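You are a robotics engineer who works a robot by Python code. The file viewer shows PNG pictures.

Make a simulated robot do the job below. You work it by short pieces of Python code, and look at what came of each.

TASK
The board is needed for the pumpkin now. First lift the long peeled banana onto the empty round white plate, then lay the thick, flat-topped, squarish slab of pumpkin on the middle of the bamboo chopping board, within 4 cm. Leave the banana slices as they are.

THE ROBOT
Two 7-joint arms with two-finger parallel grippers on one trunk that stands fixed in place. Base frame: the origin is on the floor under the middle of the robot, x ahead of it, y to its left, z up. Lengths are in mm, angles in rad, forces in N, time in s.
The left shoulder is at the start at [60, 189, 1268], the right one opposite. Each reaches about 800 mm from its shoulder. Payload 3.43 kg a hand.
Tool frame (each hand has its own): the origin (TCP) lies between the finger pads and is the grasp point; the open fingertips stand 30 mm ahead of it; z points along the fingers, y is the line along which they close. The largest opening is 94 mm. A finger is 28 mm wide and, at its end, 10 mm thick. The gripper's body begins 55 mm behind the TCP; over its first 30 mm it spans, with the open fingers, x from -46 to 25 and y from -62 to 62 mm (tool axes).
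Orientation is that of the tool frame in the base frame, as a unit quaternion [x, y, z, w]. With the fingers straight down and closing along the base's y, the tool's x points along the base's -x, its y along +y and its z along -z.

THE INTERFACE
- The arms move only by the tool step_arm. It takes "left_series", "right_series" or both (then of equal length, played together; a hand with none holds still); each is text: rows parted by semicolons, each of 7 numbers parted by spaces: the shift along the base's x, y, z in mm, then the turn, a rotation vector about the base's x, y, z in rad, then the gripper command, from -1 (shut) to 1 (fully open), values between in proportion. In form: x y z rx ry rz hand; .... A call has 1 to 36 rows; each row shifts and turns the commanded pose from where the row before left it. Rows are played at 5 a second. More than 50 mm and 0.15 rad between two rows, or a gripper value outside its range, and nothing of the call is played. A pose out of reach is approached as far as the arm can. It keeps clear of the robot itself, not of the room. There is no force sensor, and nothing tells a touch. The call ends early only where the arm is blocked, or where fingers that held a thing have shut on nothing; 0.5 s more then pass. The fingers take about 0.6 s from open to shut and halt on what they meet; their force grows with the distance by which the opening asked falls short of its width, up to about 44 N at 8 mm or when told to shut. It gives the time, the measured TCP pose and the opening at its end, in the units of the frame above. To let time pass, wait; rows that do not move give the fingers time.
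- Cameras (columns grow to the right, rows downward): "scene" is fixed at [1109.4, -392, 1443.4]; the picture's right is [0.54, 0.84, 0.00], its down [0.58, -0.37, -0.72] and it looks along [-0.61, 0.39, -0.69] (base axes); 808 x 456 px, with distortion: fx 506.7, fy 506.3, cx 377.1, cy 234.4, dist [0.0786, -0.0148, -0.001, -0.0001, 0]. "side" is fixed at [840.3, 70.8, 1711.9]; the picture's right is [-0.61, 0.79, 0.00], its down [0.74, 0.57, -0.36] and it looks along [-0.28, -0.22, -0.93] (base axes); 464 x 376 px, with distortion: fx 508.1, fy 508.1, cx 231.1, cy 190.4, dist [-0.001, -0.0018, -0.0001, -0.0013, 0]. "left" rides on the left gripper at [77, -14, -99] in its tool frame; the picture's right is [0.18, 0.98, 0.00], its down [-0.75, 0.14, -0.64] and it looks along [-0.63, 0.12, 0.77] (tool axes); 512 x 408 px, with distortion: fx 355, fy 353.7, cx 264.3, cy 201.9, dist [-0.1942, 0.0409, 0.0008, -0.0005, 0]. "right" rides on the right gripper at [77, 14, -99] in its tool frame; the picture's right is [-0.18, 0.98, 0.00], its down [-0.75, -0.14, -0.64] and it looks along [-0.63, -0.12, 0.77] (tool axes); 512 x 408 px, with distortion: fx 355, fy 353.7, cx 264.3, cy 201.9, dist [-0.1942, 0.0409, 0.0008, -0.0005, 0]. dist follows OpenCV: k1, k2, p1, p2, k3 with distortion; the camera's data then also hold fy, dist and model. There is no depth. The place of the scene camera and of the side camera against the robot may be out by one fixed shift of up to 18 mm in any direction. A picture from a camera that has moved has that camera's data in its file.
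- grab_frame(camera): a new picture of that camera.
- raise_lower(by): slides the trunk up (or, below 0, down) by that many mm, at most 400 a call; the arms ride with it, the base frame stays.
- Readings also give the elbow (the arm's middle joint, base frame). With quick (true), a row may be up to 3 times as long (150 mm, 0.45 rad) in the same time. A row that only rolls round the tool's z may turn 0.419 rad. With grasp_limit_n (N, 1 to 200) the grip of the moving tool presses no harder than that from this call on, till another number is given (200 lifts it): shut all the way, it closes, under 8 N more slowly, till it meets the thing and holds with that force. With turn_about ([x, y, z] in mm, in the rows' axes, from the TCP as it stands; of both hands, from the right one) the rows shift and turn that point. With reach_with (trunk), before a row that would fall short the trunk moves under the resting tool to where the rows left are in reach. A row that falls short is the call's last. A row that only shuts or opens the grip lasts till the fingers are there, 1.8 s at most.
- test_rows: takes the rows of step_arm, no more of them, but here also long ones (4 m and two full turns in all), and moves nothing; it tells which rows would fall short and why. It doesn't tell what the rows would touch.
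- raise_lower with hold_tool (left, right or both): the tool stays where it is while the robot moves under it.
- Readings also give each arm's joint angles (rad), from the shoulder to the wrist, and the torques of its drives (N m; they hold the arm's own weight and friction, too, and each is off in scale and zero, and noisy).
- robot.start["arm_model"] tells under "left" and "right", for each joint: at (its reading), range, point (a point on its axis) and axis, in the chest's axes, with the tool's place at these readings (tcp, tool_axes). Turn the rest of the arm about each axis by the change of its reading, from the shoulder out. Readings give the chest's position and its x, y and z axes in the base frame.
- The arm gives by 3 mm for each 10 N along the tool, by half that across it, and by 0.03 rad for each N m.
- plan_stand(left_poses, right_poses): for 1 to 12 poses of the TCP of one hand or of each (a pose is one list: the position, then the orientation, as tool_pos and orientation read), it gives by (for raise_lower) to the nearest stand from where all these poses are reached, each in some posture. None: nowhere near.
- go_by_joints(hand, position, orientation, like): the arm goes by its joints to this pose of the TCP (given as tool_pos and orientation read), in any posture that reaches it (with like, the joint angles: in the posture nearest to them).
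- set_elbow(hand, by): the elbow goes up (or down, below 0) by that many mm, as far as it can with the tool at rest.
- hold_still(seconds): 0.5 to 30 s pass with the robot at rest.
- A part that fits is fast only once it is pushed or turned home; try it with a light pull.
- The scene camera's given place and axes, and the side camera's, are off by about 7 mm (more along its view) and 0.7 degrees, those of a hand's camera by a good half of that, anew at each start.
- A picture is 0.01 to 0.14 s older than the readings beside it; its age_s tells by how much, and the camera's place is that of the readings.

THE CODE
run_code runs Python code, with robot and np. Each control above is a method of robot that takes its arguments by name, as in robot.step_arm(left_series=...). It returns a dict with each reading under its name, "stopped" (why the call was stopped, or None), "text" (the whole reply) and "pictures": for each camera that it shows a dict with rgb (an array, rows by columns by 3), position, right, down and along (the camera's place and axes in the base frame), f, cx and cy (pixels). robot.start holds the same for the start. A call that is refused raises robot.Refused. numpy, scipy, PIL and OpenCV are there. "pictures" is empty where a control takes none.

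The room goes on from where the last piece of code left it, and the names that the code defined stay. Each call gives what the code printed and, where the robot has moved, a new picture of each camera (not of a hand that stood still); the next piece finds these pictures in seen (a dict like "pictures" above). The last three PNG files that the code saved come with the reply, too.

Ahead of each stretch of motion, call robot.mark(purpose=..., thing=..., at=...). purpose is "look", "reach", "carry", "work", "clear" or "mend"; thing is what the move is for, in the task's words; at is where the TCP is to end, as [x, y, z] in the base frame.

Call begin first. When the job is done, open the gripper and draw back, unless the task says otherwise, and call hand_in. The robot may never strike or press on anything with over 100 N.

Request:
begin()

```text
The code runs in /workdir/runs/start0.
time_s: 0.0
left_tool_pos: [447.1, 100.4, 1048.8]
left_orientation: [0.0, 1.0, 0.0, -0.001]
left_grip_width: 93.9
left_joint angles: [-0.229, 0.576, 0.323, 1.733, 0.0, 0.51, 0.229]
left_joint torques: [0.33, -13.75, -7.97, -3.03, -0.02, 0.0, -0.02]
left_elbow: [284.5, 137.2, 1473.8]
right_tool_pos: [483.7, -243.5, 1058.8]
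right_orientation: [0.0, 1.0, 0.0, -0.001]
right_grip_width: 93.8
right_joint angles: [0.124, 0.443, 0.661, 1.346, 0.0, 0.689, -0.122]
right_joint torques: [-0.51, -14.5, -9.18, -4.57, -0.05, -0.01, 0.05]
right_elbow: [284.5, -215.6, 1453.8]
trunk travel left (down, up): [-840.0, 150.0]
chest position: [1.4, -0.2, 1267.6]
chest axes: [[1.0, -0.0002, -0.002], [0.0002, 1.0, 0.0004], [0.002, -0.0004, 1.0]]
at 0 s; pictures: scene, right, left, side
```

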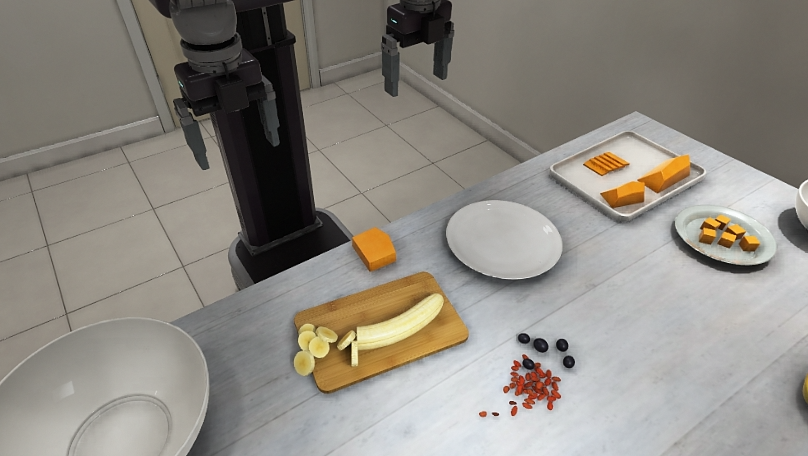

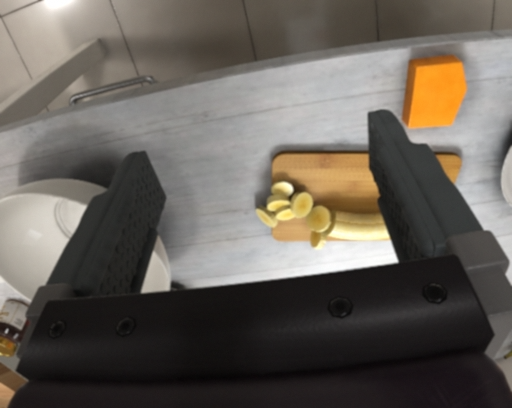

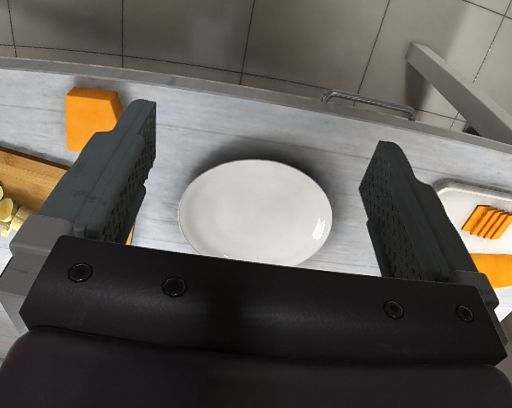

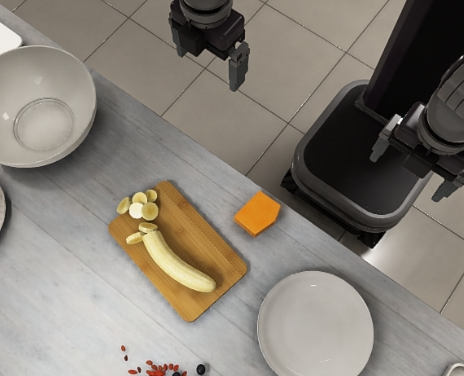

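```python
import cv2, json
from PIL import Image
S=robot.start
print(S.keys())
for k,p in S['pictures'].items():
    print(k,{a:(b if a!='rgb' else b.shape) for a,b in p.items()})
print(S['arm_model'])
def crop(p,box,sc,name):
    im=Image.fromarray(p['rgb']).crop(box)
    im=im.resize((im.width*sc,im.height*sc),Image.BICUBIC)
    a=np.array(im)
    for x in range((box[0]//20+1)*20,box[2],20):
        X=int((x-box[0]+.5)*sc); cv2.line(a,(X,0),(X,8),(255,0,0),1); cv2.putText(a,str(x),(X-12,20),0,.4,(255,0,0),1)
    for y in range((box[1]//20+1)*20,box[3],20):
        Y=int((y-box[1]+.5)*sc); cv2.line(a,(0,Y),(8,Y),(255,0,0),1); cv2.putText(a,str(y),(10,Y+4),0,.4,(255,0,0),1)
    Image.fromarray(a).save(name)
P=S['pictures']
crop(P['scene'],(280,215,480,405),5,'a.png')
crop(P['side'],(95,165,295,335),5,'b.png')
crop(P['right'],(245,45,495,265),4,'c.png')
```

```text
dict_keys(['stopped', 'text', 'time_s', 'left_tool_pos', 'left_orientation', 'left_grip_width', 'left_joint angles', 'left_joint torques', 'left_elbow', 'right_tool_pos', 'right_orientation', 'right_grip_width', 'right_joint angles', 'right_joint torques', 'right_elbow', 'trunk travel left (down, up)', 'chest position', 'chest axes', 'pictures', 'arm_model'])
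scene {'position': array([1109.4, -392. , 1443.4]), 'right': array([0.5398, 0.8418, 0.    ]), 'down': array([ 0.5802, -0.3721, -0.7245]), 'along': array([-0.6099,  0.3911, -0.6893]), 'f': 506.7, 'cx': 377.1, 'cy': 234.4, 'fy': 506.3, 'dist': array([ 0.0786, -0.0148, -0.001 , -0.0001,  0.    ]), 'model': 'radial', 'age_s': 0.093, 'rgb': (456, 808, 3)}
right {'position': array([ 406.6, -227.4, 1159.7]), 'right': array([1.847e-01, 9.828e-01, 2.000e-04]), 'down': array([ 0.7545, -0.142 ,  0.6408]), 'along': array([ 0.6298, -0.1182, -0.7677]), 'f': 355.0, 'cx': 264.3, 'cy': 201.9, 'fy': 353.7, 'dist': array([-0.1942,  0.0409,  0.0008, -0.0005,  0.    ]), 'model': 'radial', 'age_s': 0.039, 'rgb': (408, 512, 3)}
left {'position': array([ 368.9,   85.1, 1148.1]), 'right': array([-1.824e-01,  9.832e-01, -5.000e-04]), 'down': array([0.7548, 0.1403, 0.6407]), 'along': array([ 0.63  ,  0.1165, -0.7678]), 'f': 355.0, 'cx': 264.3, 'cy': 201.9, 'fy': 353.7, 'dist': array([-0.1942,  0.0409,  0.0008, -0.0005,  0.    ]), 'model': 'radial', 'age_s': 0.032, 'rgb': (408, 512, 3)}
side {'position': array([ 840.3,   70.8, 1711.9]), 'right': array([-0.6076,  0.7943,  0.    ]), 'down': array([ 0.7417,  0.5674, -0.3576]), 'along': array([-0.2841, -0.2173, -0.9339]), 'f': 508.1, 'cx': 231.1, 'cy': 190.4, 'fy': 508.1, 'dist': array([-0.001 , -0.0018, -0.0001, -0.0013,  0.    ]), 'model': 'radial', 'age_s': 0.042, 'rgb': (376, 464, 3)}
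{'left': {'at': [-0.22794, 0.57526, 0.32306, 1.73241, -0.00052, 0.50999, 0.22811], 'range': [[-2.25147, 2.25147], [-0.31416, 2.70526], [-0.45379, 1.65806], [0.03491, 2.56563], [-2.86234, 2.86234], [-2.00713, 0.95993], [-3.00197, 3.00197]], 'point': [[57.7, 189.3, -99.6], [57.5, 189.4, 0.4], [141.3, 169.9, 133.8], [283.2, 137.0, 205.9], [354.0, 120.6, 147.5], [442.0, 100.2, -12.7], [442.2, 100.1, -82.7]], 'axis': [[-0.002, 0.0004, 1.0], [0.226, 0.9741, 0.0], [0.226, 0.9741, 0.0], [0.226, 0.9741, 0.0], [-0.4781, 0.1109, 0.8713], [0.2264, 0.974, 0.0003], [-0.003, 0.0004, 1.0]], 'slides': [False, False, False, False, False, False, False], 'tcp': [442.6, 100.1, -217.7], 'tool_axes': [[-1.0, 0.0002, -0.003], [0.0002, 1.0, -0.0004], [0.003, -0.0004, -1.0]]}, 'right': {'at': [0.12322, 0.44419, 0.66183, 1.34547, -0.00017, 0.68923, -0.1227], 'range': [[-2.25147, 2.25147], [-0.31416, 2.70526], [-0.45379, 1.65806], [0.03491, 2.56563], [-2.86234, 2.86234], [-2.00713, 0.95993], [-3.00197, 3.00197]], 'point': [[57.7, -188.3, -99.4], [57.5, -188.3, 0.6], [124.9, -196.6, 144.1], [281.1, -215.9, 184.6], [362.4, -226.0, 140.1], [478.9, -240.5, -1.5], [479.1, -240.5, -71.5]], 'axis': [[0.002, -0.0004, -1.0], [0.1228, 0.9924, -0.0002], [0.1228, 0.9924, -0.0002], [0.1228, 0.9924, -0.0002], [0.6334, -0.0785, -0.7698], [0.1227, 0.9924, -0.0003], [0.003, -0.0007, -1.0]], 'slides': [False, False, False, False, False, False, False], 'tcp': [479.5, -240.6, -206.5], 'tool_axes': [[-1.0, 0.0003, -0.003], [0.0003, 1.0, -0.0007], [0.003, -0.0007, -1.0]]}}
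at 0 s; pictures: a.png, b.png, c.png
```

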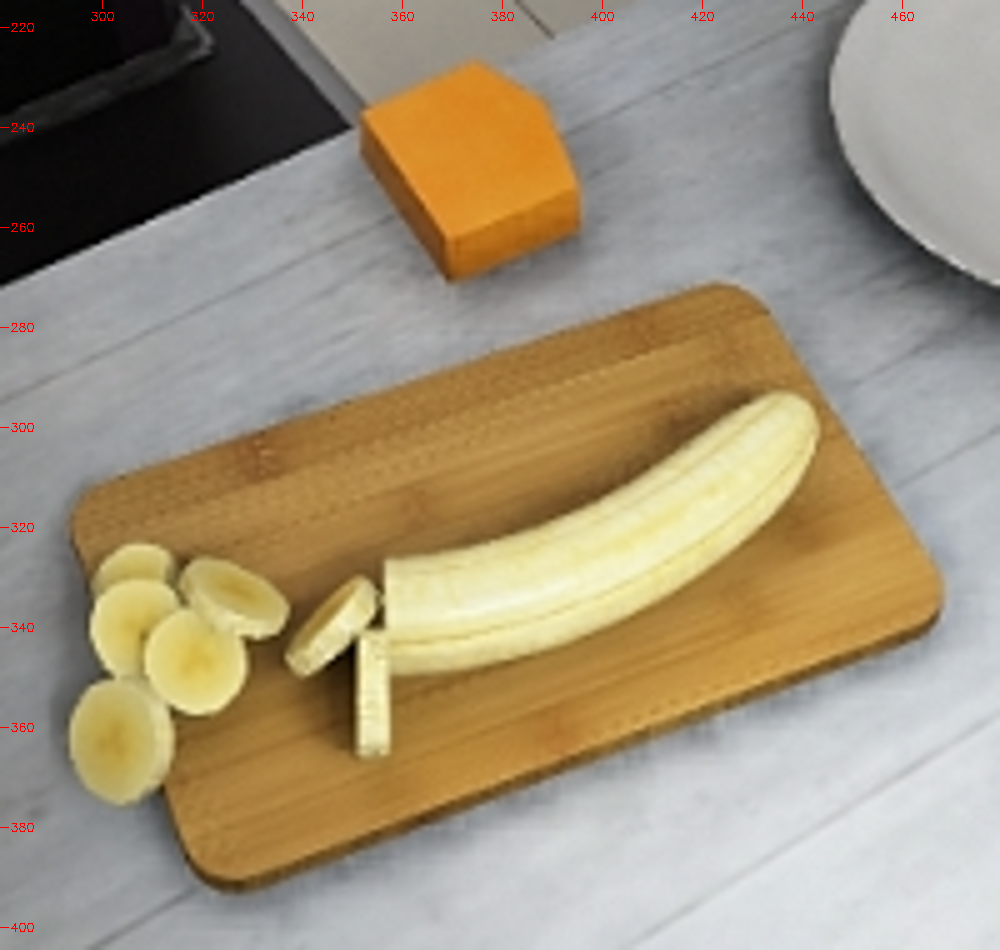

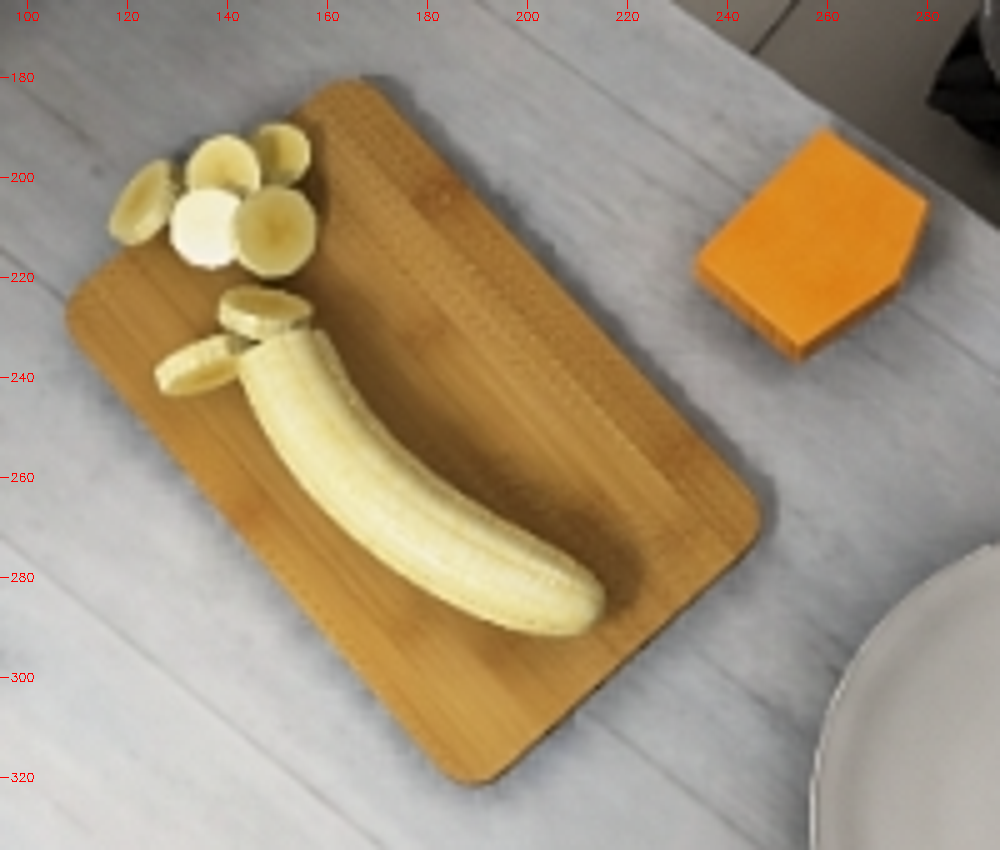

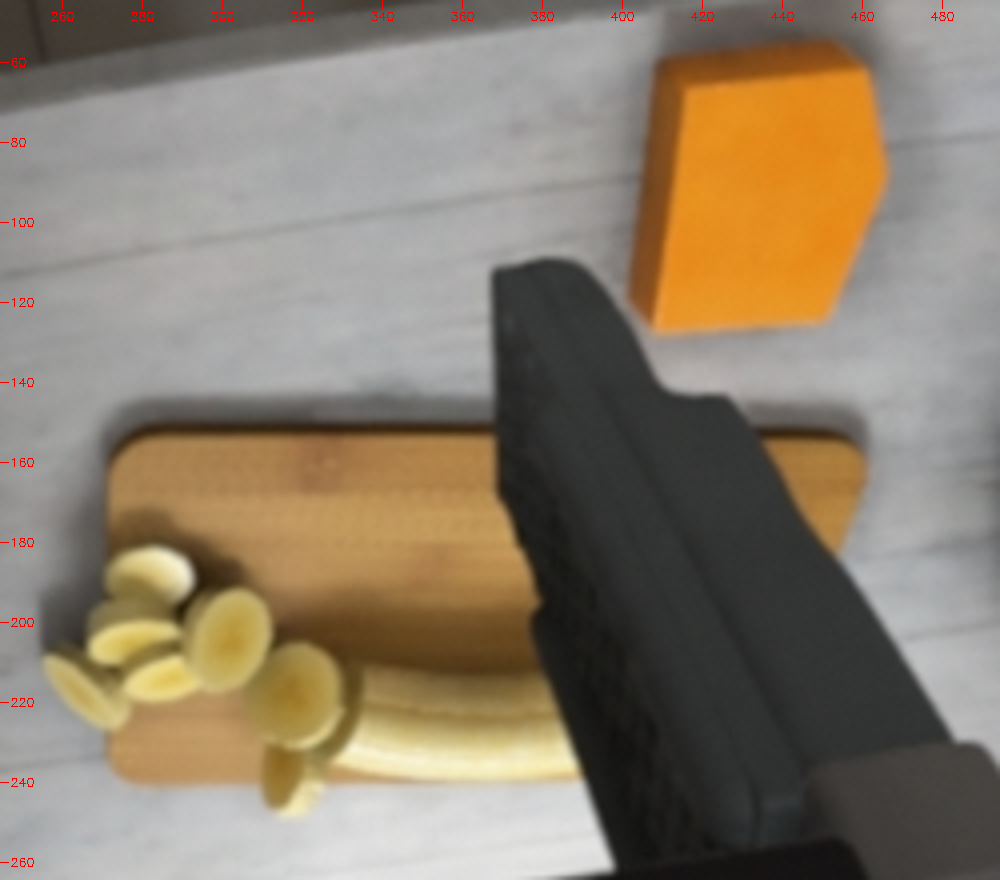

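```python
crop(P['left'],(0,60,350,290),3,'a.png')
crop(P['scene'],(430,180,590,300),6,'b.png')
crop(P['side'],(240,250,400,376),6,'c.png')
def K(p): return np.array([[p['f'],0,p['cx']],[0,p['fy'],p['cy']],[0,0,1.]])
def Rm(p):
    M=np.array([p['right'],p['down'],p['along']]).T
    u,s,vt=np.linalg.svd(M); return u@vt
def ray(p,uv):
    n=cv2.undistortPointsIter(np.array([[uv]],float),K(p),np.array(p['dist']),None,None,(3,100,1e-9))[0,0]
    d=Rm(p)@np.array([n[0],n[1],1]); return np.array(p['position'],float),d/np.linalg.norm(d)
def proj(p,X):
    X=np.atleast_2d(X).astype(float)
    Xc=(X-p['position'])@Rm(p)
    return cv2.projectPoints(Xc,np.zeros(3),np.zeros(3),K(p),np.array(p['dist']))[0][:,0]
def onz(p,uv,z):
    o,d=ray(p,uv); return o+d*(z-o[2])/d[2]
def tri(obs):
    A=np.zeros((3,3));b=np.zeros(3);R=[]
    for p,uv in obs:
        o,d=ray(p,uv);M=np.eye(3)-np.outer(d,d);A+=M;b+=M@o;R.append((M,o))
    X=np.linalg.solve(A,b); return X,[round(float(np.linalg.norm(M@(X-o))),1) for M,o in R]
def cv(box,sc): return lambda x,y:(box[0]+(x+.5)/sc-.5,box[1]+(y+.5)/sc-.5)
a=cv((280,215),5);b=cv((95,165),5);c=cv((245,45),4)
np.set_printoptions(precision=1,suppress=True)
pts={'A':dict(scene=a(362,113),side=b(826,128),right=c(686,88)),
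'B':dict(scene=a(476,61),side=b(929,203),right=c(868,68)),
'C':dict(scene=a(545,101),side=b(901,273),right=c(888,176)),
'D':dict(scene=a(579,188),side=b(798,345),right=c(831,320)),
'E':dict(scene=a(451,238),side=b(697,260),right=c(654,333))}
for n,o in pts.items(): print(n,*tri([(P[k],uv) for k,uv in o.items()]), tri([(P[k],uv) for k,uv in o.items() if k!='right']))
```

```text
A [540.4 -91.2 822.9] [10.0, 3.9, 7.7] (array([544.8, -88.1, 832. ]), [5.7, 5.7])
B [540.5 -42.8 823. ] [9.5, 3.8, 7.0] (array([545.7, -40.9, 833.5]), [5.2, 5.2])
C [570.7 -34.3 824. ] [10.3, 5.3, 6.9] (array([575.1, -32.5, 833.9]), [6.6, 6.6])
D [613.7 -47.7 824. ] [9.3, 4.4, 5.7] (array([618.8, -46.7, 835. ]), [5.5, 5.5])
E [610.2 -97.7 823.9] [10.0, 3.3, 7.6] (array([615. , -94.9, 834.5]), [5.2, 5.2])
at 0 s; pictures: a.png, b.png, c.png
```

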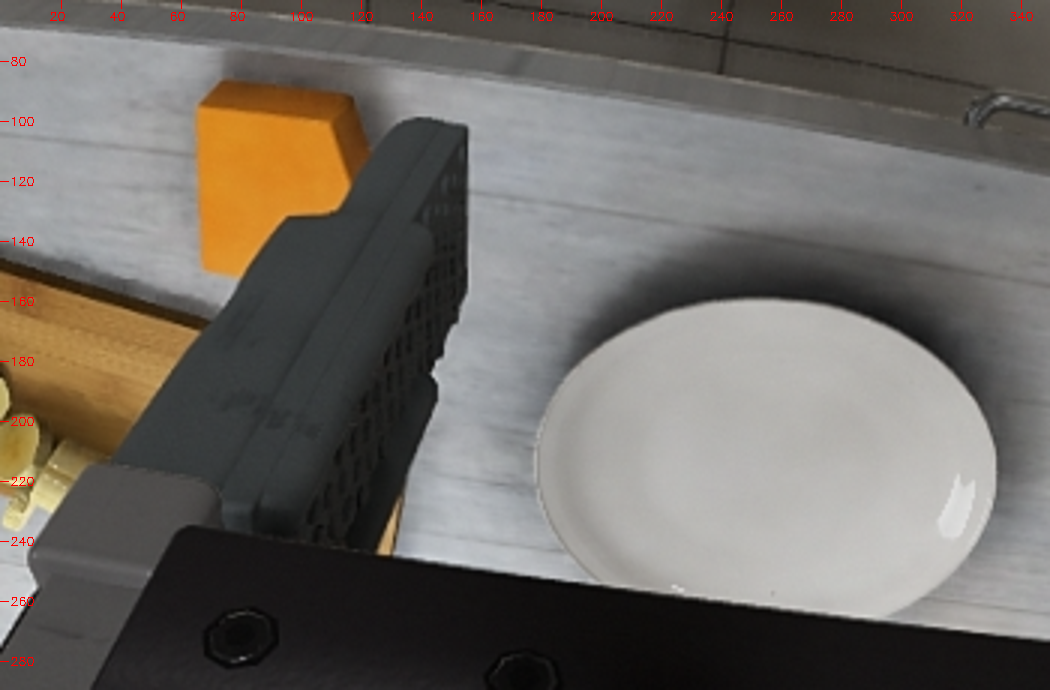

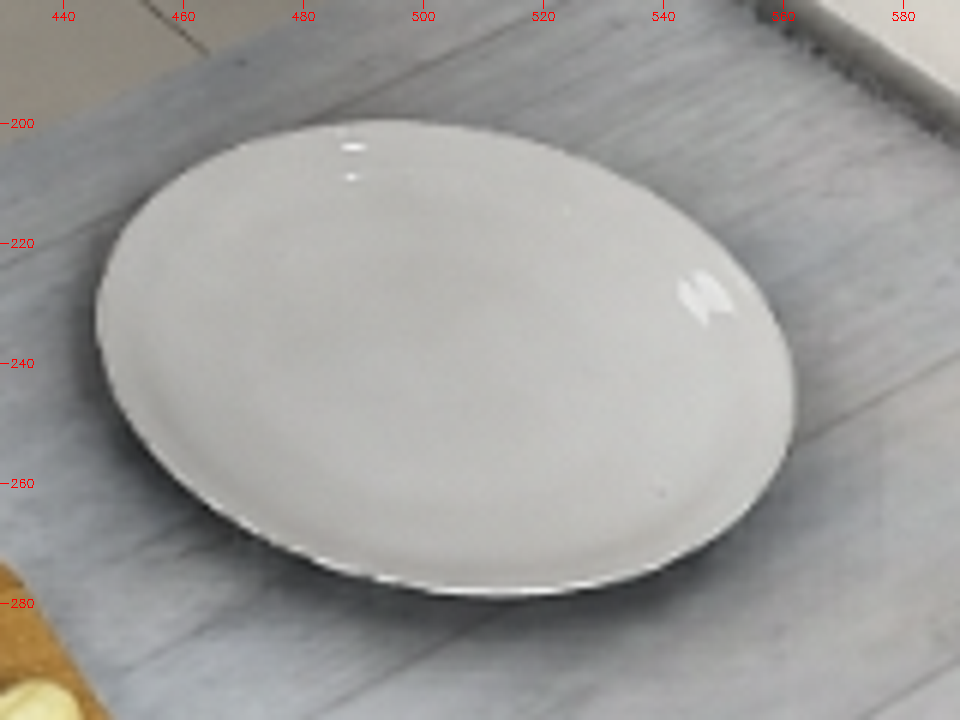

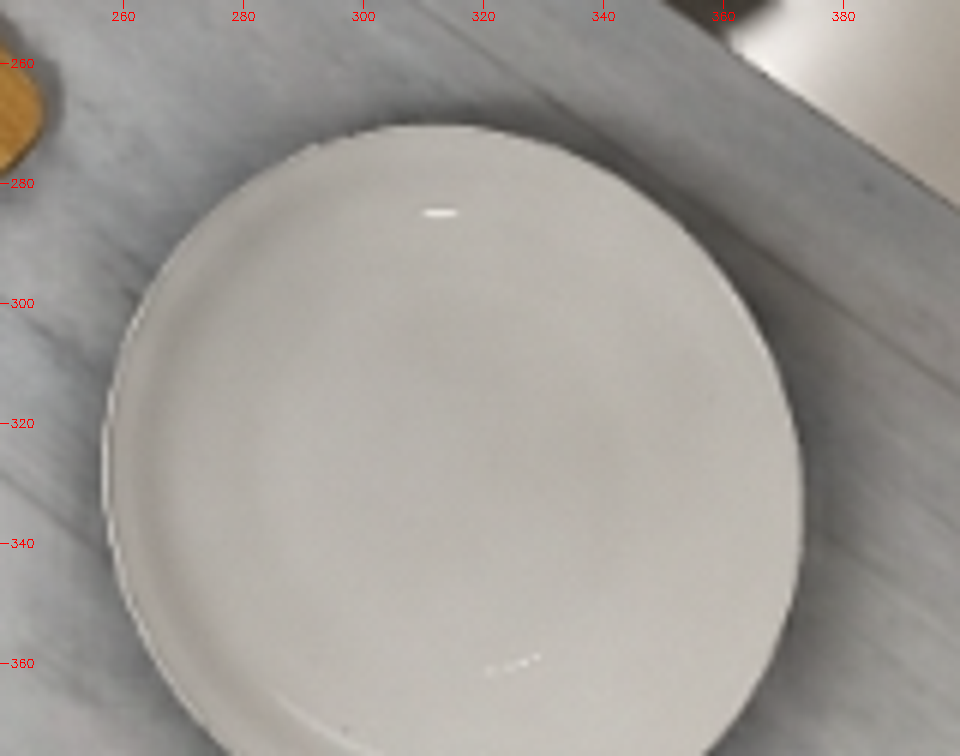

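```python
def crop2(p,box,sc,gamma=1.0,marks=None):
    im=Image.fromarray((255*(p['rgb']/255.)**gamma).astype(np.uint8)).crop(box)
    a_=np.array(im.resize((im.width*sc,im.height*sc),Image.BICUBIC))
    if marks is not None:
        for u,v in marks:
            if abs(u)<5000 and abs(v)<5000: cv2.circle(a_,(int((u-box[0]+.5)*sc),int((v-box[1]+.5)*sc)),2,(255,0,0),-1)
    return a_
from scipy.spatial.transform import Rotation as Ro
def tips(S,h):
    R=Ro.from_quat(S[h+'_orientation']).as_matrix();t=np.array(S[h+'_tool_pos']);w=S[h+'_grip_width']/2
    return np.array([t+R@np.array([x,s*y,30]) for s in(-1,1) for x in(-14,0,14) for y in(w,w+10)])
T=np.vstack([tips(S,'left'),tips(S,'right')])
Image.fromarray(np.hstack([crop2(P['scene'],(165,70,295,180),6,.7,proj(P['scene'],T)),crop2(P['scene'],(370,0,470,110),6,.7,proj(P['scene'],T))])).save('a.png')
Image.fromarray(np.hstack([crop2(P['side'],(160,0,270,110),6,.7,proj(P['side'],T)),crop2(P['side'],(354,105,464,215),6,.7,proj(P['side'],T))])).save('b.png')
Image.fromarray(np.vstack([crop2(P['left'],(60,80,460,240),3,.6,proj(P['left'],tips(S,'left'))),crop2(P['right'],(60,80,460,240),3,.6,proj(P['right'],tips(S,'right')))])).save('c.png')
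```

```text
at 0 s; pictures: a.png, b.png, c.png
```

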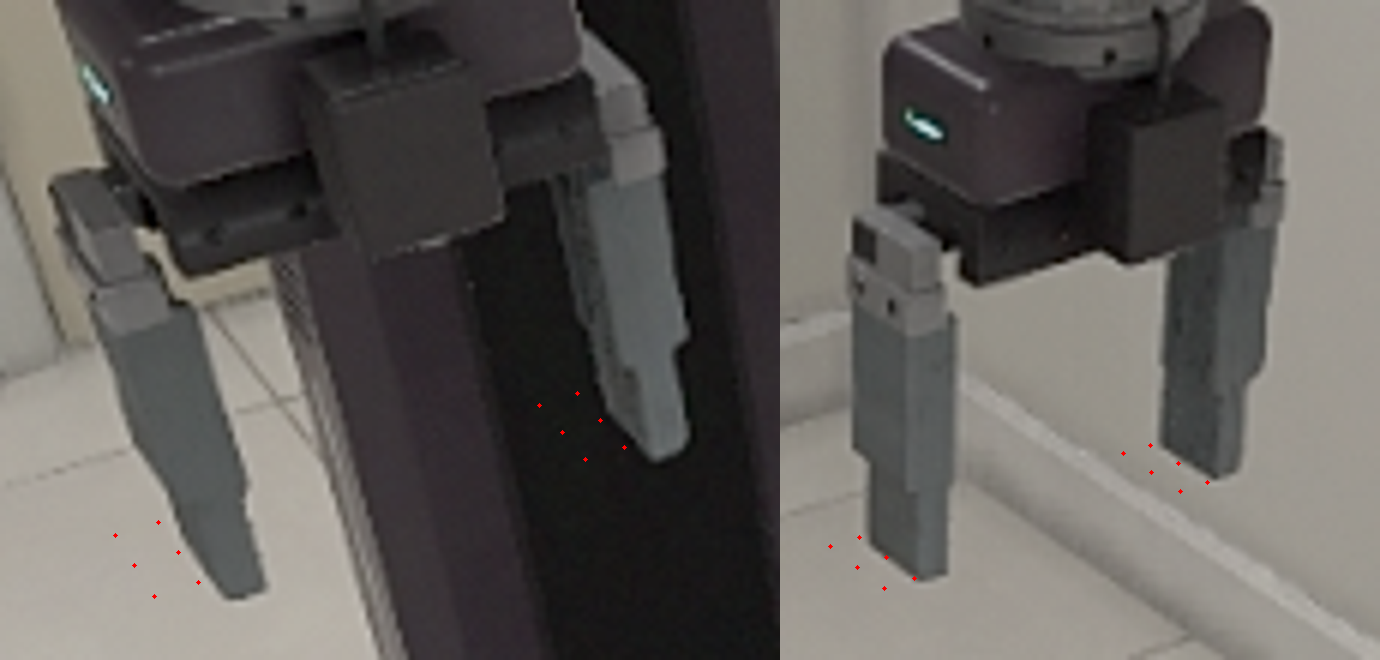

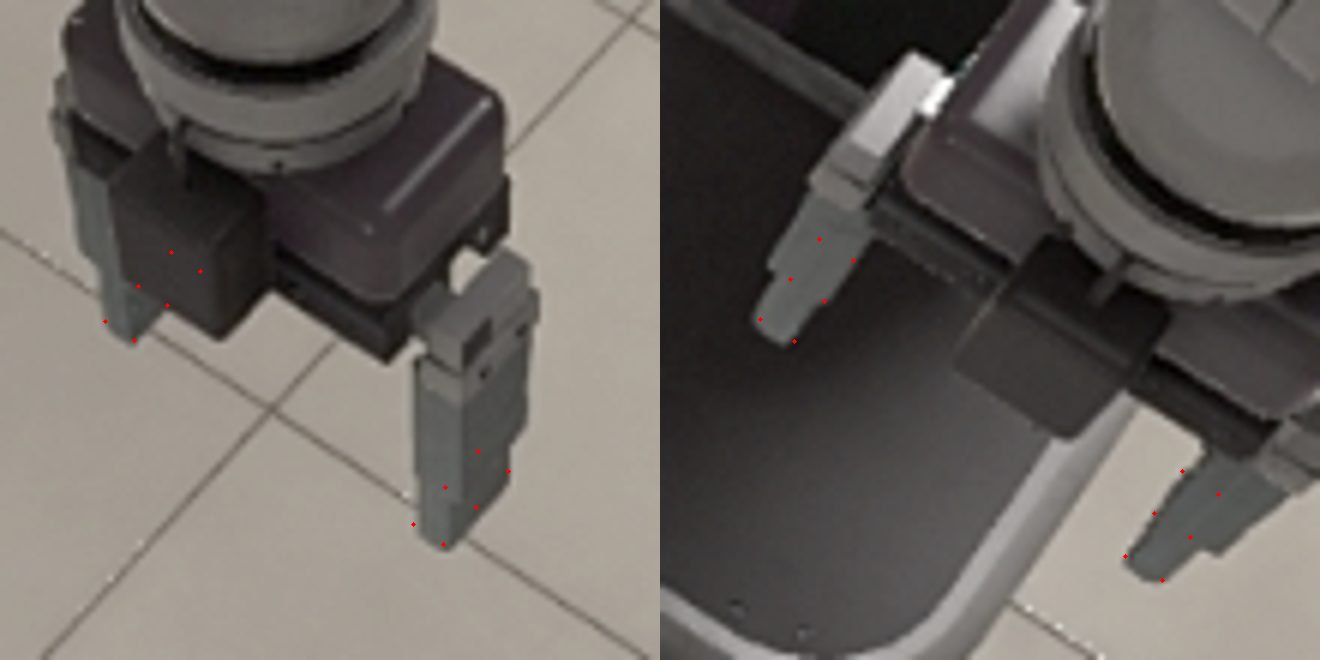

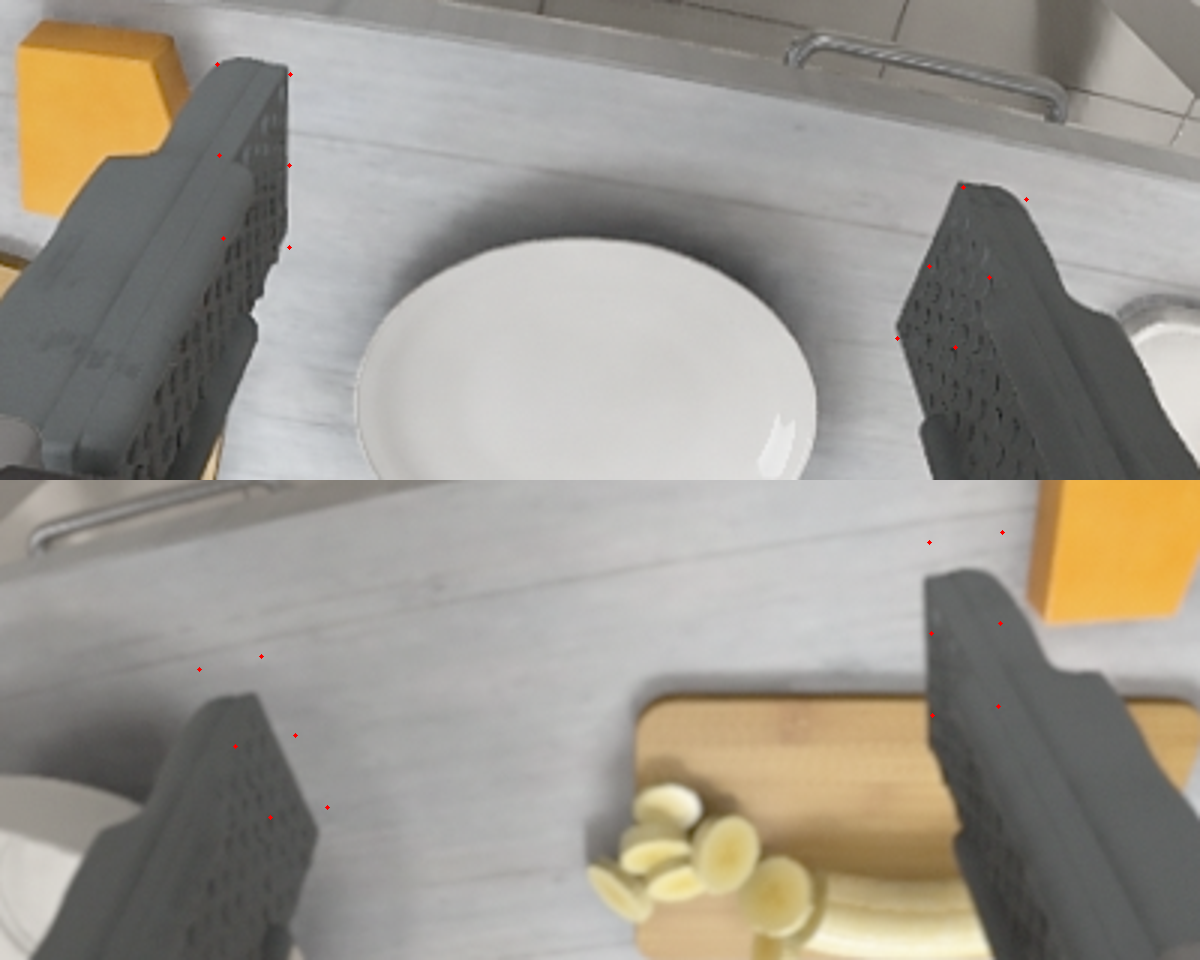

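```python
from scipy.optimize import least_squares
l=cv((0,60),3); ps=cv((430,180),6); pd=cv((240,250),6); hf=cv((60,80),3)
pts['A']['left']=l(198,106); pts['B']['left']=l(331,121); pts['E']['left']=l(203,270)
pts['Ab']=dict(right=c(657,60),left=l(222,80))
pts['Bb']=dict(right=c(834,41),left=l(352,95))
pts['Eb']=dict(right=c(628,297),scene=a(451,282))
pts['Db']=dict(scene=a(579,231),side=b(799,362))
pts['spot']=dict(left=l(980,187),scene=ps(240,62),side=pd(868,186))
pts['pspot']=dict(left=l(773,593),scene=ps(661,492),side=pd(345,729))
def tp(S,h,v): return np.array(S[h+'_tool_pos'])+Ro.from_quat(S[h+'_orientation']).apply(v)
known=[('left',tp(S,'left',[14,-47,30]),hf(288,67),2),('left',tp(S,'left',[-14,-47,30]),hf(287,235),2),('left',tp(S,'left',[14,47,30]),hf(960,182),2),('left',tp(S,'left',[-14,47,30]),hf(896,330),2),
('right',tp(S,'right',[14,-47,30]),hf(256,214),2),('right',tp(S,'right',[-14,-47,30]),hf(317,350),2),('right',tp(S,'right',[14,47,30]),hf(924,99),2),('right',tp(S,'right',[-14,47,30]),hf(929,265),2),
('scene',tp(S,'right',[-14,-51.5,30]),cv((165,70),6)(245,596),1),('scene',tp(S,'right',[-14,51.5,30]),cv((165,70),6)(670,456),1),
('scene',tp(S,'left',[-14,-51.5,30]),cv((370,0),6)(152,577),1),('scene',tp(S,'left',[-14,51.5,30]),cv((370,0),6)(446,475),1),
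('side',tp(S,'right',[-14,-51.5,30]),cv((160,0),6)(120,338),1),('side',tp(S,'right',[-14,51.5,30]),cv((160,0),6)(435,545),1),
('side',tp(S,'left',[-14,-51.5,30]),cv((354,105),6)(108,340),1),('side',tp(S,'left',[-14,51.5,30]),cv((354,105),6)(482,574),1)]
rim={'left':[l(536,470),l(580,372),l(670,312),l(770,297),l(880,322),l(965,389),l(997,470),l(960,565),l(575,553)],
'scene':[ps(96,310),ps(150,198),ps(260,137),ps(390,119),ps(560,150),ps(720,250),ps(795,395),ps(740,520),ps(510,598),ps(300,556),ps(150,440)],
'side':[pd(101,460),pd(140,298),pd(250,180),pd(440,123),pd(620,180),pd(750,320),pd(804,510),pd(760,700),pd(160,682)]}
# board top edges: 0 near(-x),1 far(+x),2 right(-y),3 left(+y)
bed=[('scene',0,a(130,475)),('scene',0,a(400,381)),('scene',0,a(680,289)),('scene',1,a(280,867)),('scene',1,a(600,740)),('scene',1,a(900,622)),('scene',2,a(178,825)),('scene',2,a(80,555)),('scene',3,a(790,335)),('scene',3,a(920,540)),
('side',0,b(400,112)),('side',0,b(570,302)),('side',0,b(735,482)),('side',1,b(90,360)),('side',1,b(270,575)),('side',1,b(430,757)),('side',2,b(310,96)),('side',2,b(100,268)),('side',3,b(730,564)),('side',3,b(520,756)),
('right',0,c(190,434)),('right',0,c(470,433)),('right',0,c(800,437)),('right',2,c(106,500)),('right',2,c(106,745)),('right',1,c(170,783)),('right',1,c(400,783)),('right',3,c(850,520)),
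('left',0,l(10,274)),('left',0,l(190,332))]
names=list(pts); cams=['scene','side','left','right']
def corr(p,d):
    q=dict(p);R=Rm(p);q['position']=np.array(p['position'])+R@d[:3];R2=R@Ro.from_rotvec(d[3:]).as_matrix()
    q['right'],q['down'],q['along']=R2.T;return q
def res(x):
    D={k:x[6*i:6*i+6] for i,k in enumerate(cams)};C={k:corr(P[k],D[k]) for k in cams}
    sh=x[24:27];pl=x[27:31];bd=x[31:37];zt,zp=x[37:39];X=x[39:].reshape(-1,3);r=[]
    for k in cams:
        if k in('scene','side'): r+=list((D[k][:3]-Rm(P[k]).T@sh)/[4,4,7])+list(D[k][3:]/.008)
        else: r+=list(D[k][:3]/[2.5,2.5,4])+list(D[k][3:]/.005)
    r+=list(sh/8)
    for n,Xi in zip(names,X):
        for k,uv in pts[n].items(): r+=list((proj(C[k],Xi)[0]-uv)/.6)
        if n in 'ABCDE': r.append((Xi[2]-zp)/.5)
        if n in('Ab','Bb','Eb','Db','spot'): r.append((Xi[2]-zt)/.5)
    for k,Xi,uv,s in known: r+=list((proj(C[k],Xi)[0]-uv)/s)
    for k,L in rim.items():
        for uv in L: r.append((np.linalg.norm(onz(C[k],uv,pl[2])[:2]-pl[:2])-pl[3])/1.2)
    for k,e,uv in bed:
        q=onz(C[k],uv,bd[2])[:2]-bd[:2];cs,sn=np.cos(bd[3]),np.sin(bd[3]);u=q@[cs,sn];v=q@[-sn,cs]
        r.append([u+bd[4],u-bd[4],v+bd[5],v-bd[5]][e]/1.2)
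    return np.array(r)
x0=np.r_[np.zeros(27),660,130,820,100,700,-100,810,-.2,70,115,795,820,np.ravel([tri([(P[k],uv) for k,uv in pts[n].items()])[0] for n in names])]
sol=least_squares(res,x0,x_scale='jac',loss='soft_l1');x=sol.x
sd=np.sqrt(np.diag(np.linalg.inv(sol.jac.T@sol.jac)))
np.set_printoptions(precision=3,suppress=True)
D={k:x[6*i:6*i+6] for i,k in enumerate(cams)};C={k:corr(P[k],D[k]) for k in cams}
print(D,'\nshift',x[24:27],'\nplate',x[27:31],sd[27:31],'\nboard',x[31:37],sd[31:37],'\nz',x[37:39],sd[37:39],'rms',np.sqrt(np.mean(sol.fun**2)),np.abs(sol.fun).max())
for n,Xi in zip(names,x[39:].reshape(-1,3)):print(n,Xi)
```

```text
{'scene': array([ -9.96 ,  -2.506, -10.024,  -0.008,  -0.005,   0.014]), 'side': array([-1.478, -6.728, -0.878, -0.007,  0.002,  0.   ]), 'left': array([ 0.553,  1.211, -1.823, -0.001, -0.002, -0.003]), 'right': array([ 0.487, -4.518, -1.909, -0.001,  0.003,  0.002])} 
shift [-3.322 -6.181  3.816] 
plate [681.669 130.388 817.193 100.281] [1.215 1.186 1.546 0.469] 
board [ 714.076 -152.096  806.573   -0.179   73.553  120.42 ] [1.203 1.013 1.532 0.005 0.451 0.569] 
z [797.448 818.999] [1.478 1.35 ] rms 0.7336672304896036 3.4587797029454377
A [536.001 -95.253 818.934]
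B [535.844 -46.101 818.86 ]
C [566.553 -37.406 819.038]
D [609.115 -50.77  819.024]
E [ 605.683 -101.913  819.139]
Ab [535.523 -95.902 797.443]
Bb [535.443 -45.836 797.421]
Eb [ 605.683 -102.281  797.466]
Db [609.508 -51.11  797.38 ]
spot [532.146 184.514 797.529]
pspot [755.895 146.449 807.69 ]
at 0 s; pictures: none, as the robot has not moved
```

```python
plate=x[27:31].copy();board=x[31:37].copy();zt,zp=x[37:39];PX=dict(zip(names,x[39:].reshape(-1,3)))
sil=[('scene',a(*u)) for u in[(400,559),(480,546),(560,516),(640,474),(700,434),(750,402),(420,675),(500,660),(580,632),(660,592),(740,536),(795,480)]]+\
[('side',b(*u)) for u in[(335,350),(365,410),(420,465),(480,505),(540,540),(585,568),(247,390),(285,460),(340,526),(410,582),(480,618),(540,635)]]+\
[('right',c(*u)) for u in[(380,667),(450,672),(530,672),(360,762),(450,777),(550,777)]]
def axis(q,ys):
    t=(ys+130)/80
    return np.c_[np.polyval(q[:4],t),ys,np.polyval(q[4:7],t)],np.polyval(q[7:10],t)
ys=np.linspace(-230,-30,801)
def rb(q):
    A,r=axis(q,ys);out=[]
    for k,uv in sil:
        o,d=ray(C[k],uv);dd=np.linalg.norm(np.cross(A-o,d),axis=1)-r;out.append(dd.min())
    return np.r_[out,q[0]/10,q[4]/10]
sb=least_squares(rb,[0,-10,0,740,0,0,823,0,0,16],diff_step=1e-3);print(sb.x,sb.fun)
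A,r=axis(sb.x,np.arange(-200,-40,10.));print(np.c_[A,r])
def top(p,z,x0=500,x1=830,y0=-320,y1=20,s=3):
    xs,ys_=np.meshgrid(np.arange(x0,x1,1/s),np.arange(y0,y1,1/s),indexing='ij')
    uv=proj(p,np.c_[xs.ravel(),ys_.ravel(),np.full(xs.size,z)]).reshape(*xs.shape,2).astype(np.float32)
    im=cv2.remap(p['rgb'],uv[...,0],uv[...,1],cv2.INTER_CUBIC)
    for X in range((x0//20+1)*20,x1,20):
        cv2.putText(im,str(X),(0,int((X-x0)*s)+4),0,.4,(255,0,0),1)
        for Y in range((y0//20+1)*20,y1,20): cv2.circle(im,(int((Y-y0)*s),int((X-x0)*s)),1,(255,0,0),-1)
    for Y in range((y0//20+1)*20,y1,20): cv2.putText(im,str(Y),(int((Y-y0)*s)-15,12),0,.4,(255,0,0),1)
    return im
Image.fromarray(top(C['side'],823)).save('a.png');Image.fromarray(top(C['scene'],823)).save('b.png')
crop(P['scene'],(540,120,800,280),4,'c.png')
```

```text
[  5.056 -20.332   1.32  745.702  -3.941   0.199 824.881  -3.028  -1.293
  17.244] [ 0.366 -0.881 -0.516 -0.293  0.059 -0.889  0.757  0.034 -0.815 -0.823
 -0.204 -0.714  1.409 -0.707 -0.174  0.983  1.087 -0.259  0.16  -0.57
 -0.084  1.165  1.406 -0.458 -1.193  0.597  0.25  -0.006 -0.352  0.665
  0.506 -0.394]
[[ 725.594 -200.     821.689   16.058]
 [ 731.143 -190.     822.515   16.511]
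 [ 735.701 -180.     823.217   16.87 ]
 [ 739.327 -170.     823.796   17.134]
 [ 742.082 -160.     824.252   17.303]
 [ 744.023 -150.     824.585   17.378]
 [ 745.21  -140.     824.794   17.359]
 [ 745.702 -130.     824.881   17.244]
 [ 745.56  -120.     824.844   17.035]
 [ 744.841 -110.     824.684   16.732]
 [ 743.605 -100.     824.401   16.333]
 [ 741.911  -90.     823.995   15.841]
 [ 739.82   -80.     823.466   15.253]
 [ 737.389  -70.     822.813   14.571]
 [ 734.678  -60.     822.038   13.794]
 [ 731.746  -50.     821.139   12.923]]
at 0 s; pictures: a.png, b.png, c.png
```

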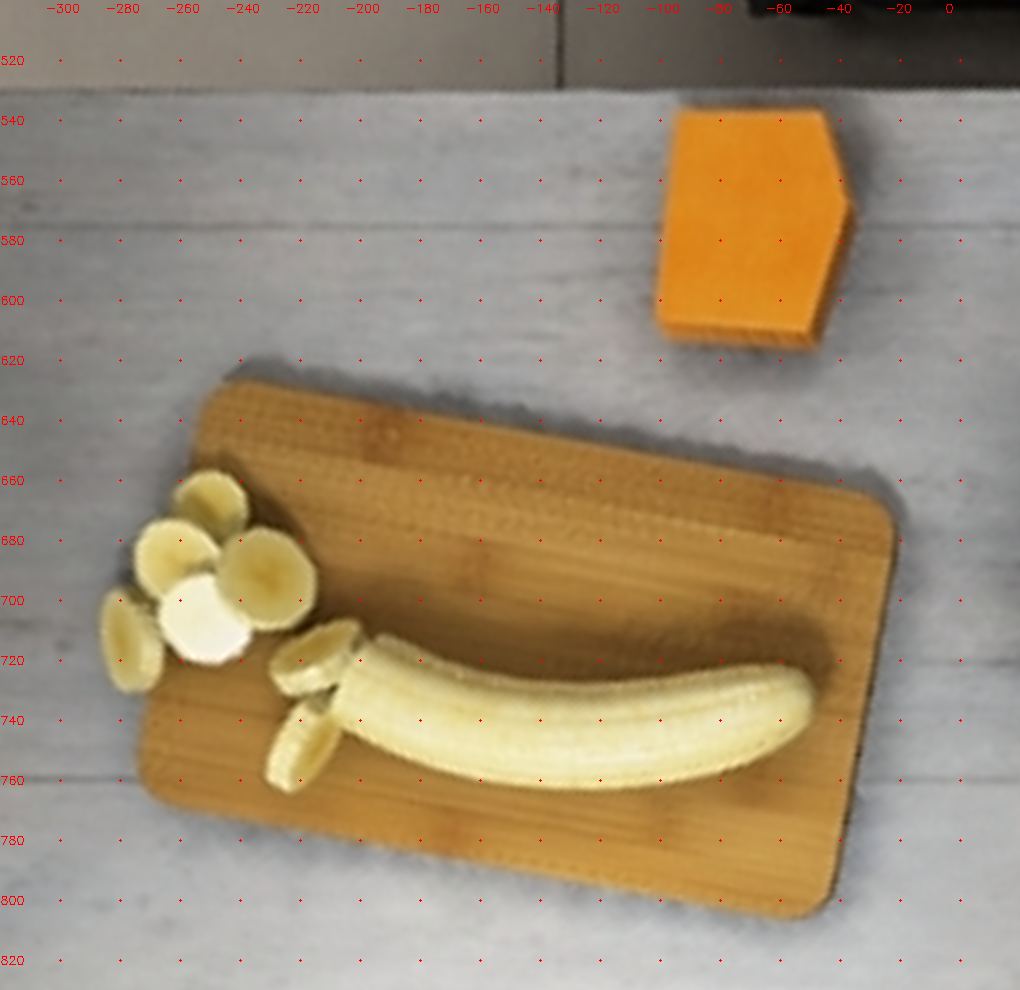

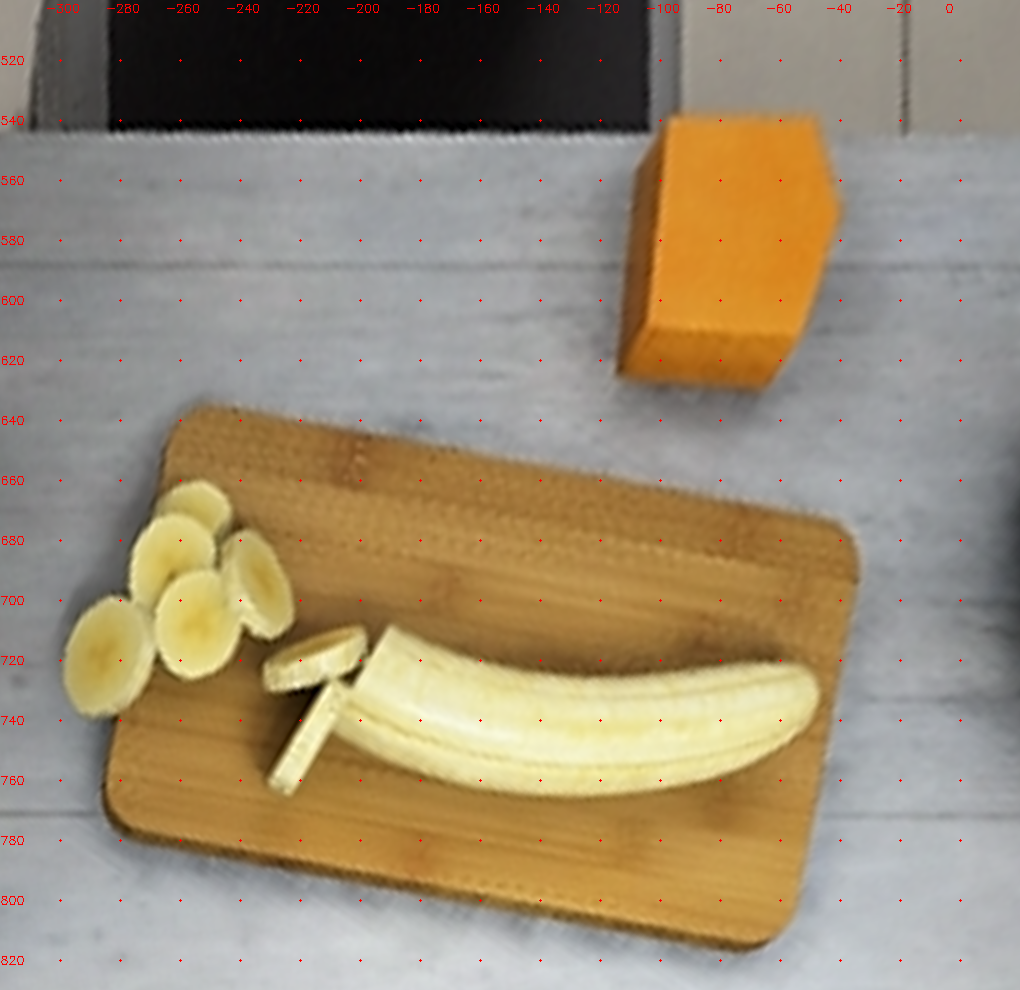

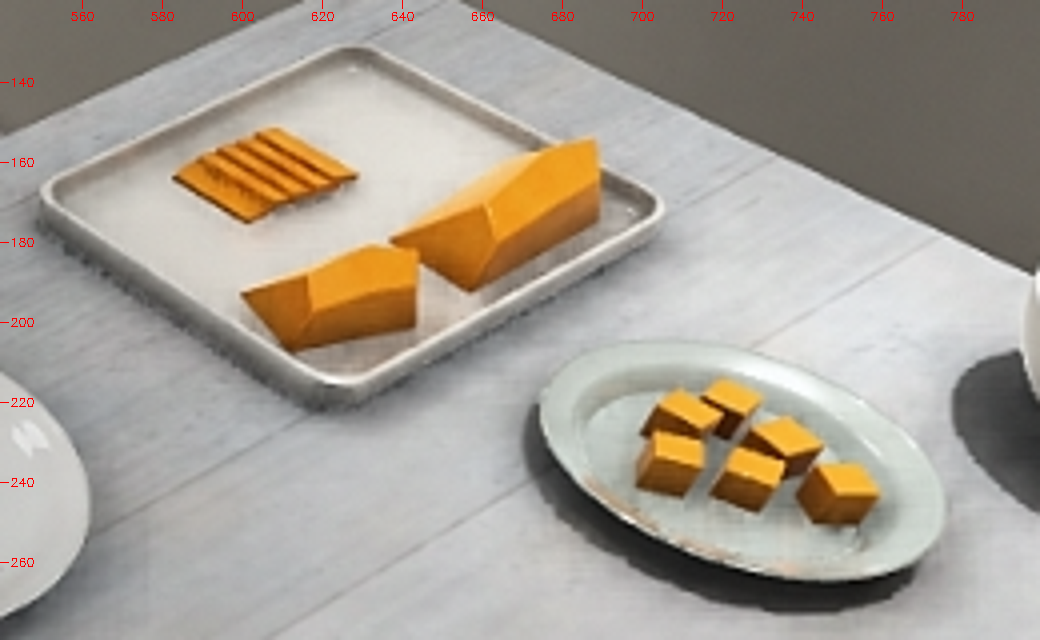

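```python
R0=Ro.from_quat([0,1,0,0])
def ori(tilt,yaw,roll): # deg; roll about vertical first, lean forward, then yaw
    return Ro.from_euler('z',yaw,degrees=True)*Ro.from_euler('y',-tilt,degrees=True)*Ro.from_euler('z',roll,degrees=True)*R0
def pose(p,R): return [float(v) for v in np.r_[p,R.as_quat()]]
print(ori(27,0,90).as_matrix())
Bc=np.array([745.7,-128,824.8])
for t in(0,20,24,26,28,30,33,36):
    R=ori(t,1.5,90);g=Bc-R.apply([0,0,26])
    R2=ori(t,27,90);g2=np.array([688,133,822])-R2.apply([0,0,26])
    o=[]
    for ps_ in([pose(g,R)],[pose(g2,R2)]):
        try:o.append(robot.plan_stand(right_poses=ps_)['text'])
        except robot.Refused as e:o.append(str(e))
    print(t,o)
```

```text
[[-0.    -0.891  0.454]
 [-1.     0.    -0.   ]
 [-0.    -0.454 -0.891]]
0 ['by: None', 'by: None']
20 ['by: None', 'by: None']
24 ['by: None', 'by: None']
26 ['by: None', 'by: None']
28 ['by: None', 'by: None']
30 ['by: None', 'by: None']
33 ['by: None', 'by: None']
36 ['by: -200.0', 'by: None']
at 0 s; pictures: scene, side
```

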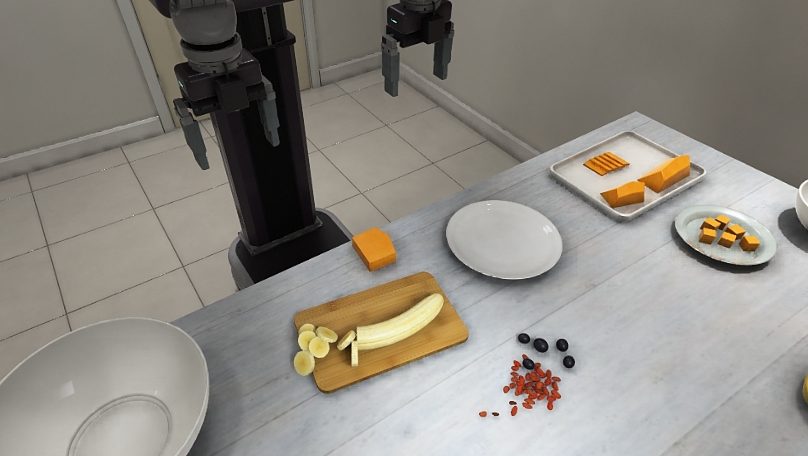

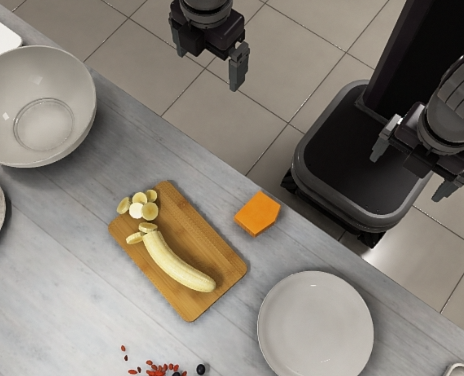

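```python
AM=S['arm_model']
def fk(q,h='right'):
    m=AM[h];R=np.eye(3);t=np.zeros(3);pp=[]
    for i in range(7):
        p=np.array(m['point'][i]);ax=np.array(m['axis'][i]);ax=ax/np.linalg.norm(ax)
        pp.append(R@p+t)
        Ri=Ro.from_rotvec(ax*(q[i]-m['at'][i])).as_matrix();t=t+R@(p-Ri@p);R=R@Ri
    return R@np.array(m['tcp'])+t,R@np.array(m['tool_axes']).T,np.array(pp)
def rowtxt(rows): return '; '.join(' '.join('%.4f'%v for v in r_) for r_ in rows)
def cur(S,h): return np.array(S[h+'_tool_pos'],float),Ro.from_quat(S[h+'_orientation'])
p0,Q0=cur(S,'right')
for t in(26,28,30,32,34,36):
  for dz in(150,190,230):
    R=ori(t,1.5,90);g=Bc-R.apply([0,0,26])+[0,0,dz]
    o=robot.test_rows(right_series=rowtxt([np.r_[g-p0,(R*Q0.inv()).as_rotvec(),0]]))
    print(t,dz,o['text'][:420].replace('\n',' | '))
```

```text
26 150 every row is in reach
26 190 every row is in reach
26 230 every row is in reach
28 150 every row is in reach
28 190 every row is in reach
28 230 every row is in reach
30 150 every row is in reach
30 190 every row is in reach
30 230 every row is in reach
32 150 every row is in reach
32 190 every row is in reach
32 230 every row is in reach
34 150 every row is in reach
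34 190 every row is in reach
34 230 every row is in reach
36 150 every row is in reach
36 190 every row is in reach
36 230 every row is in reach
at 0 s; pictures: scene, side
```

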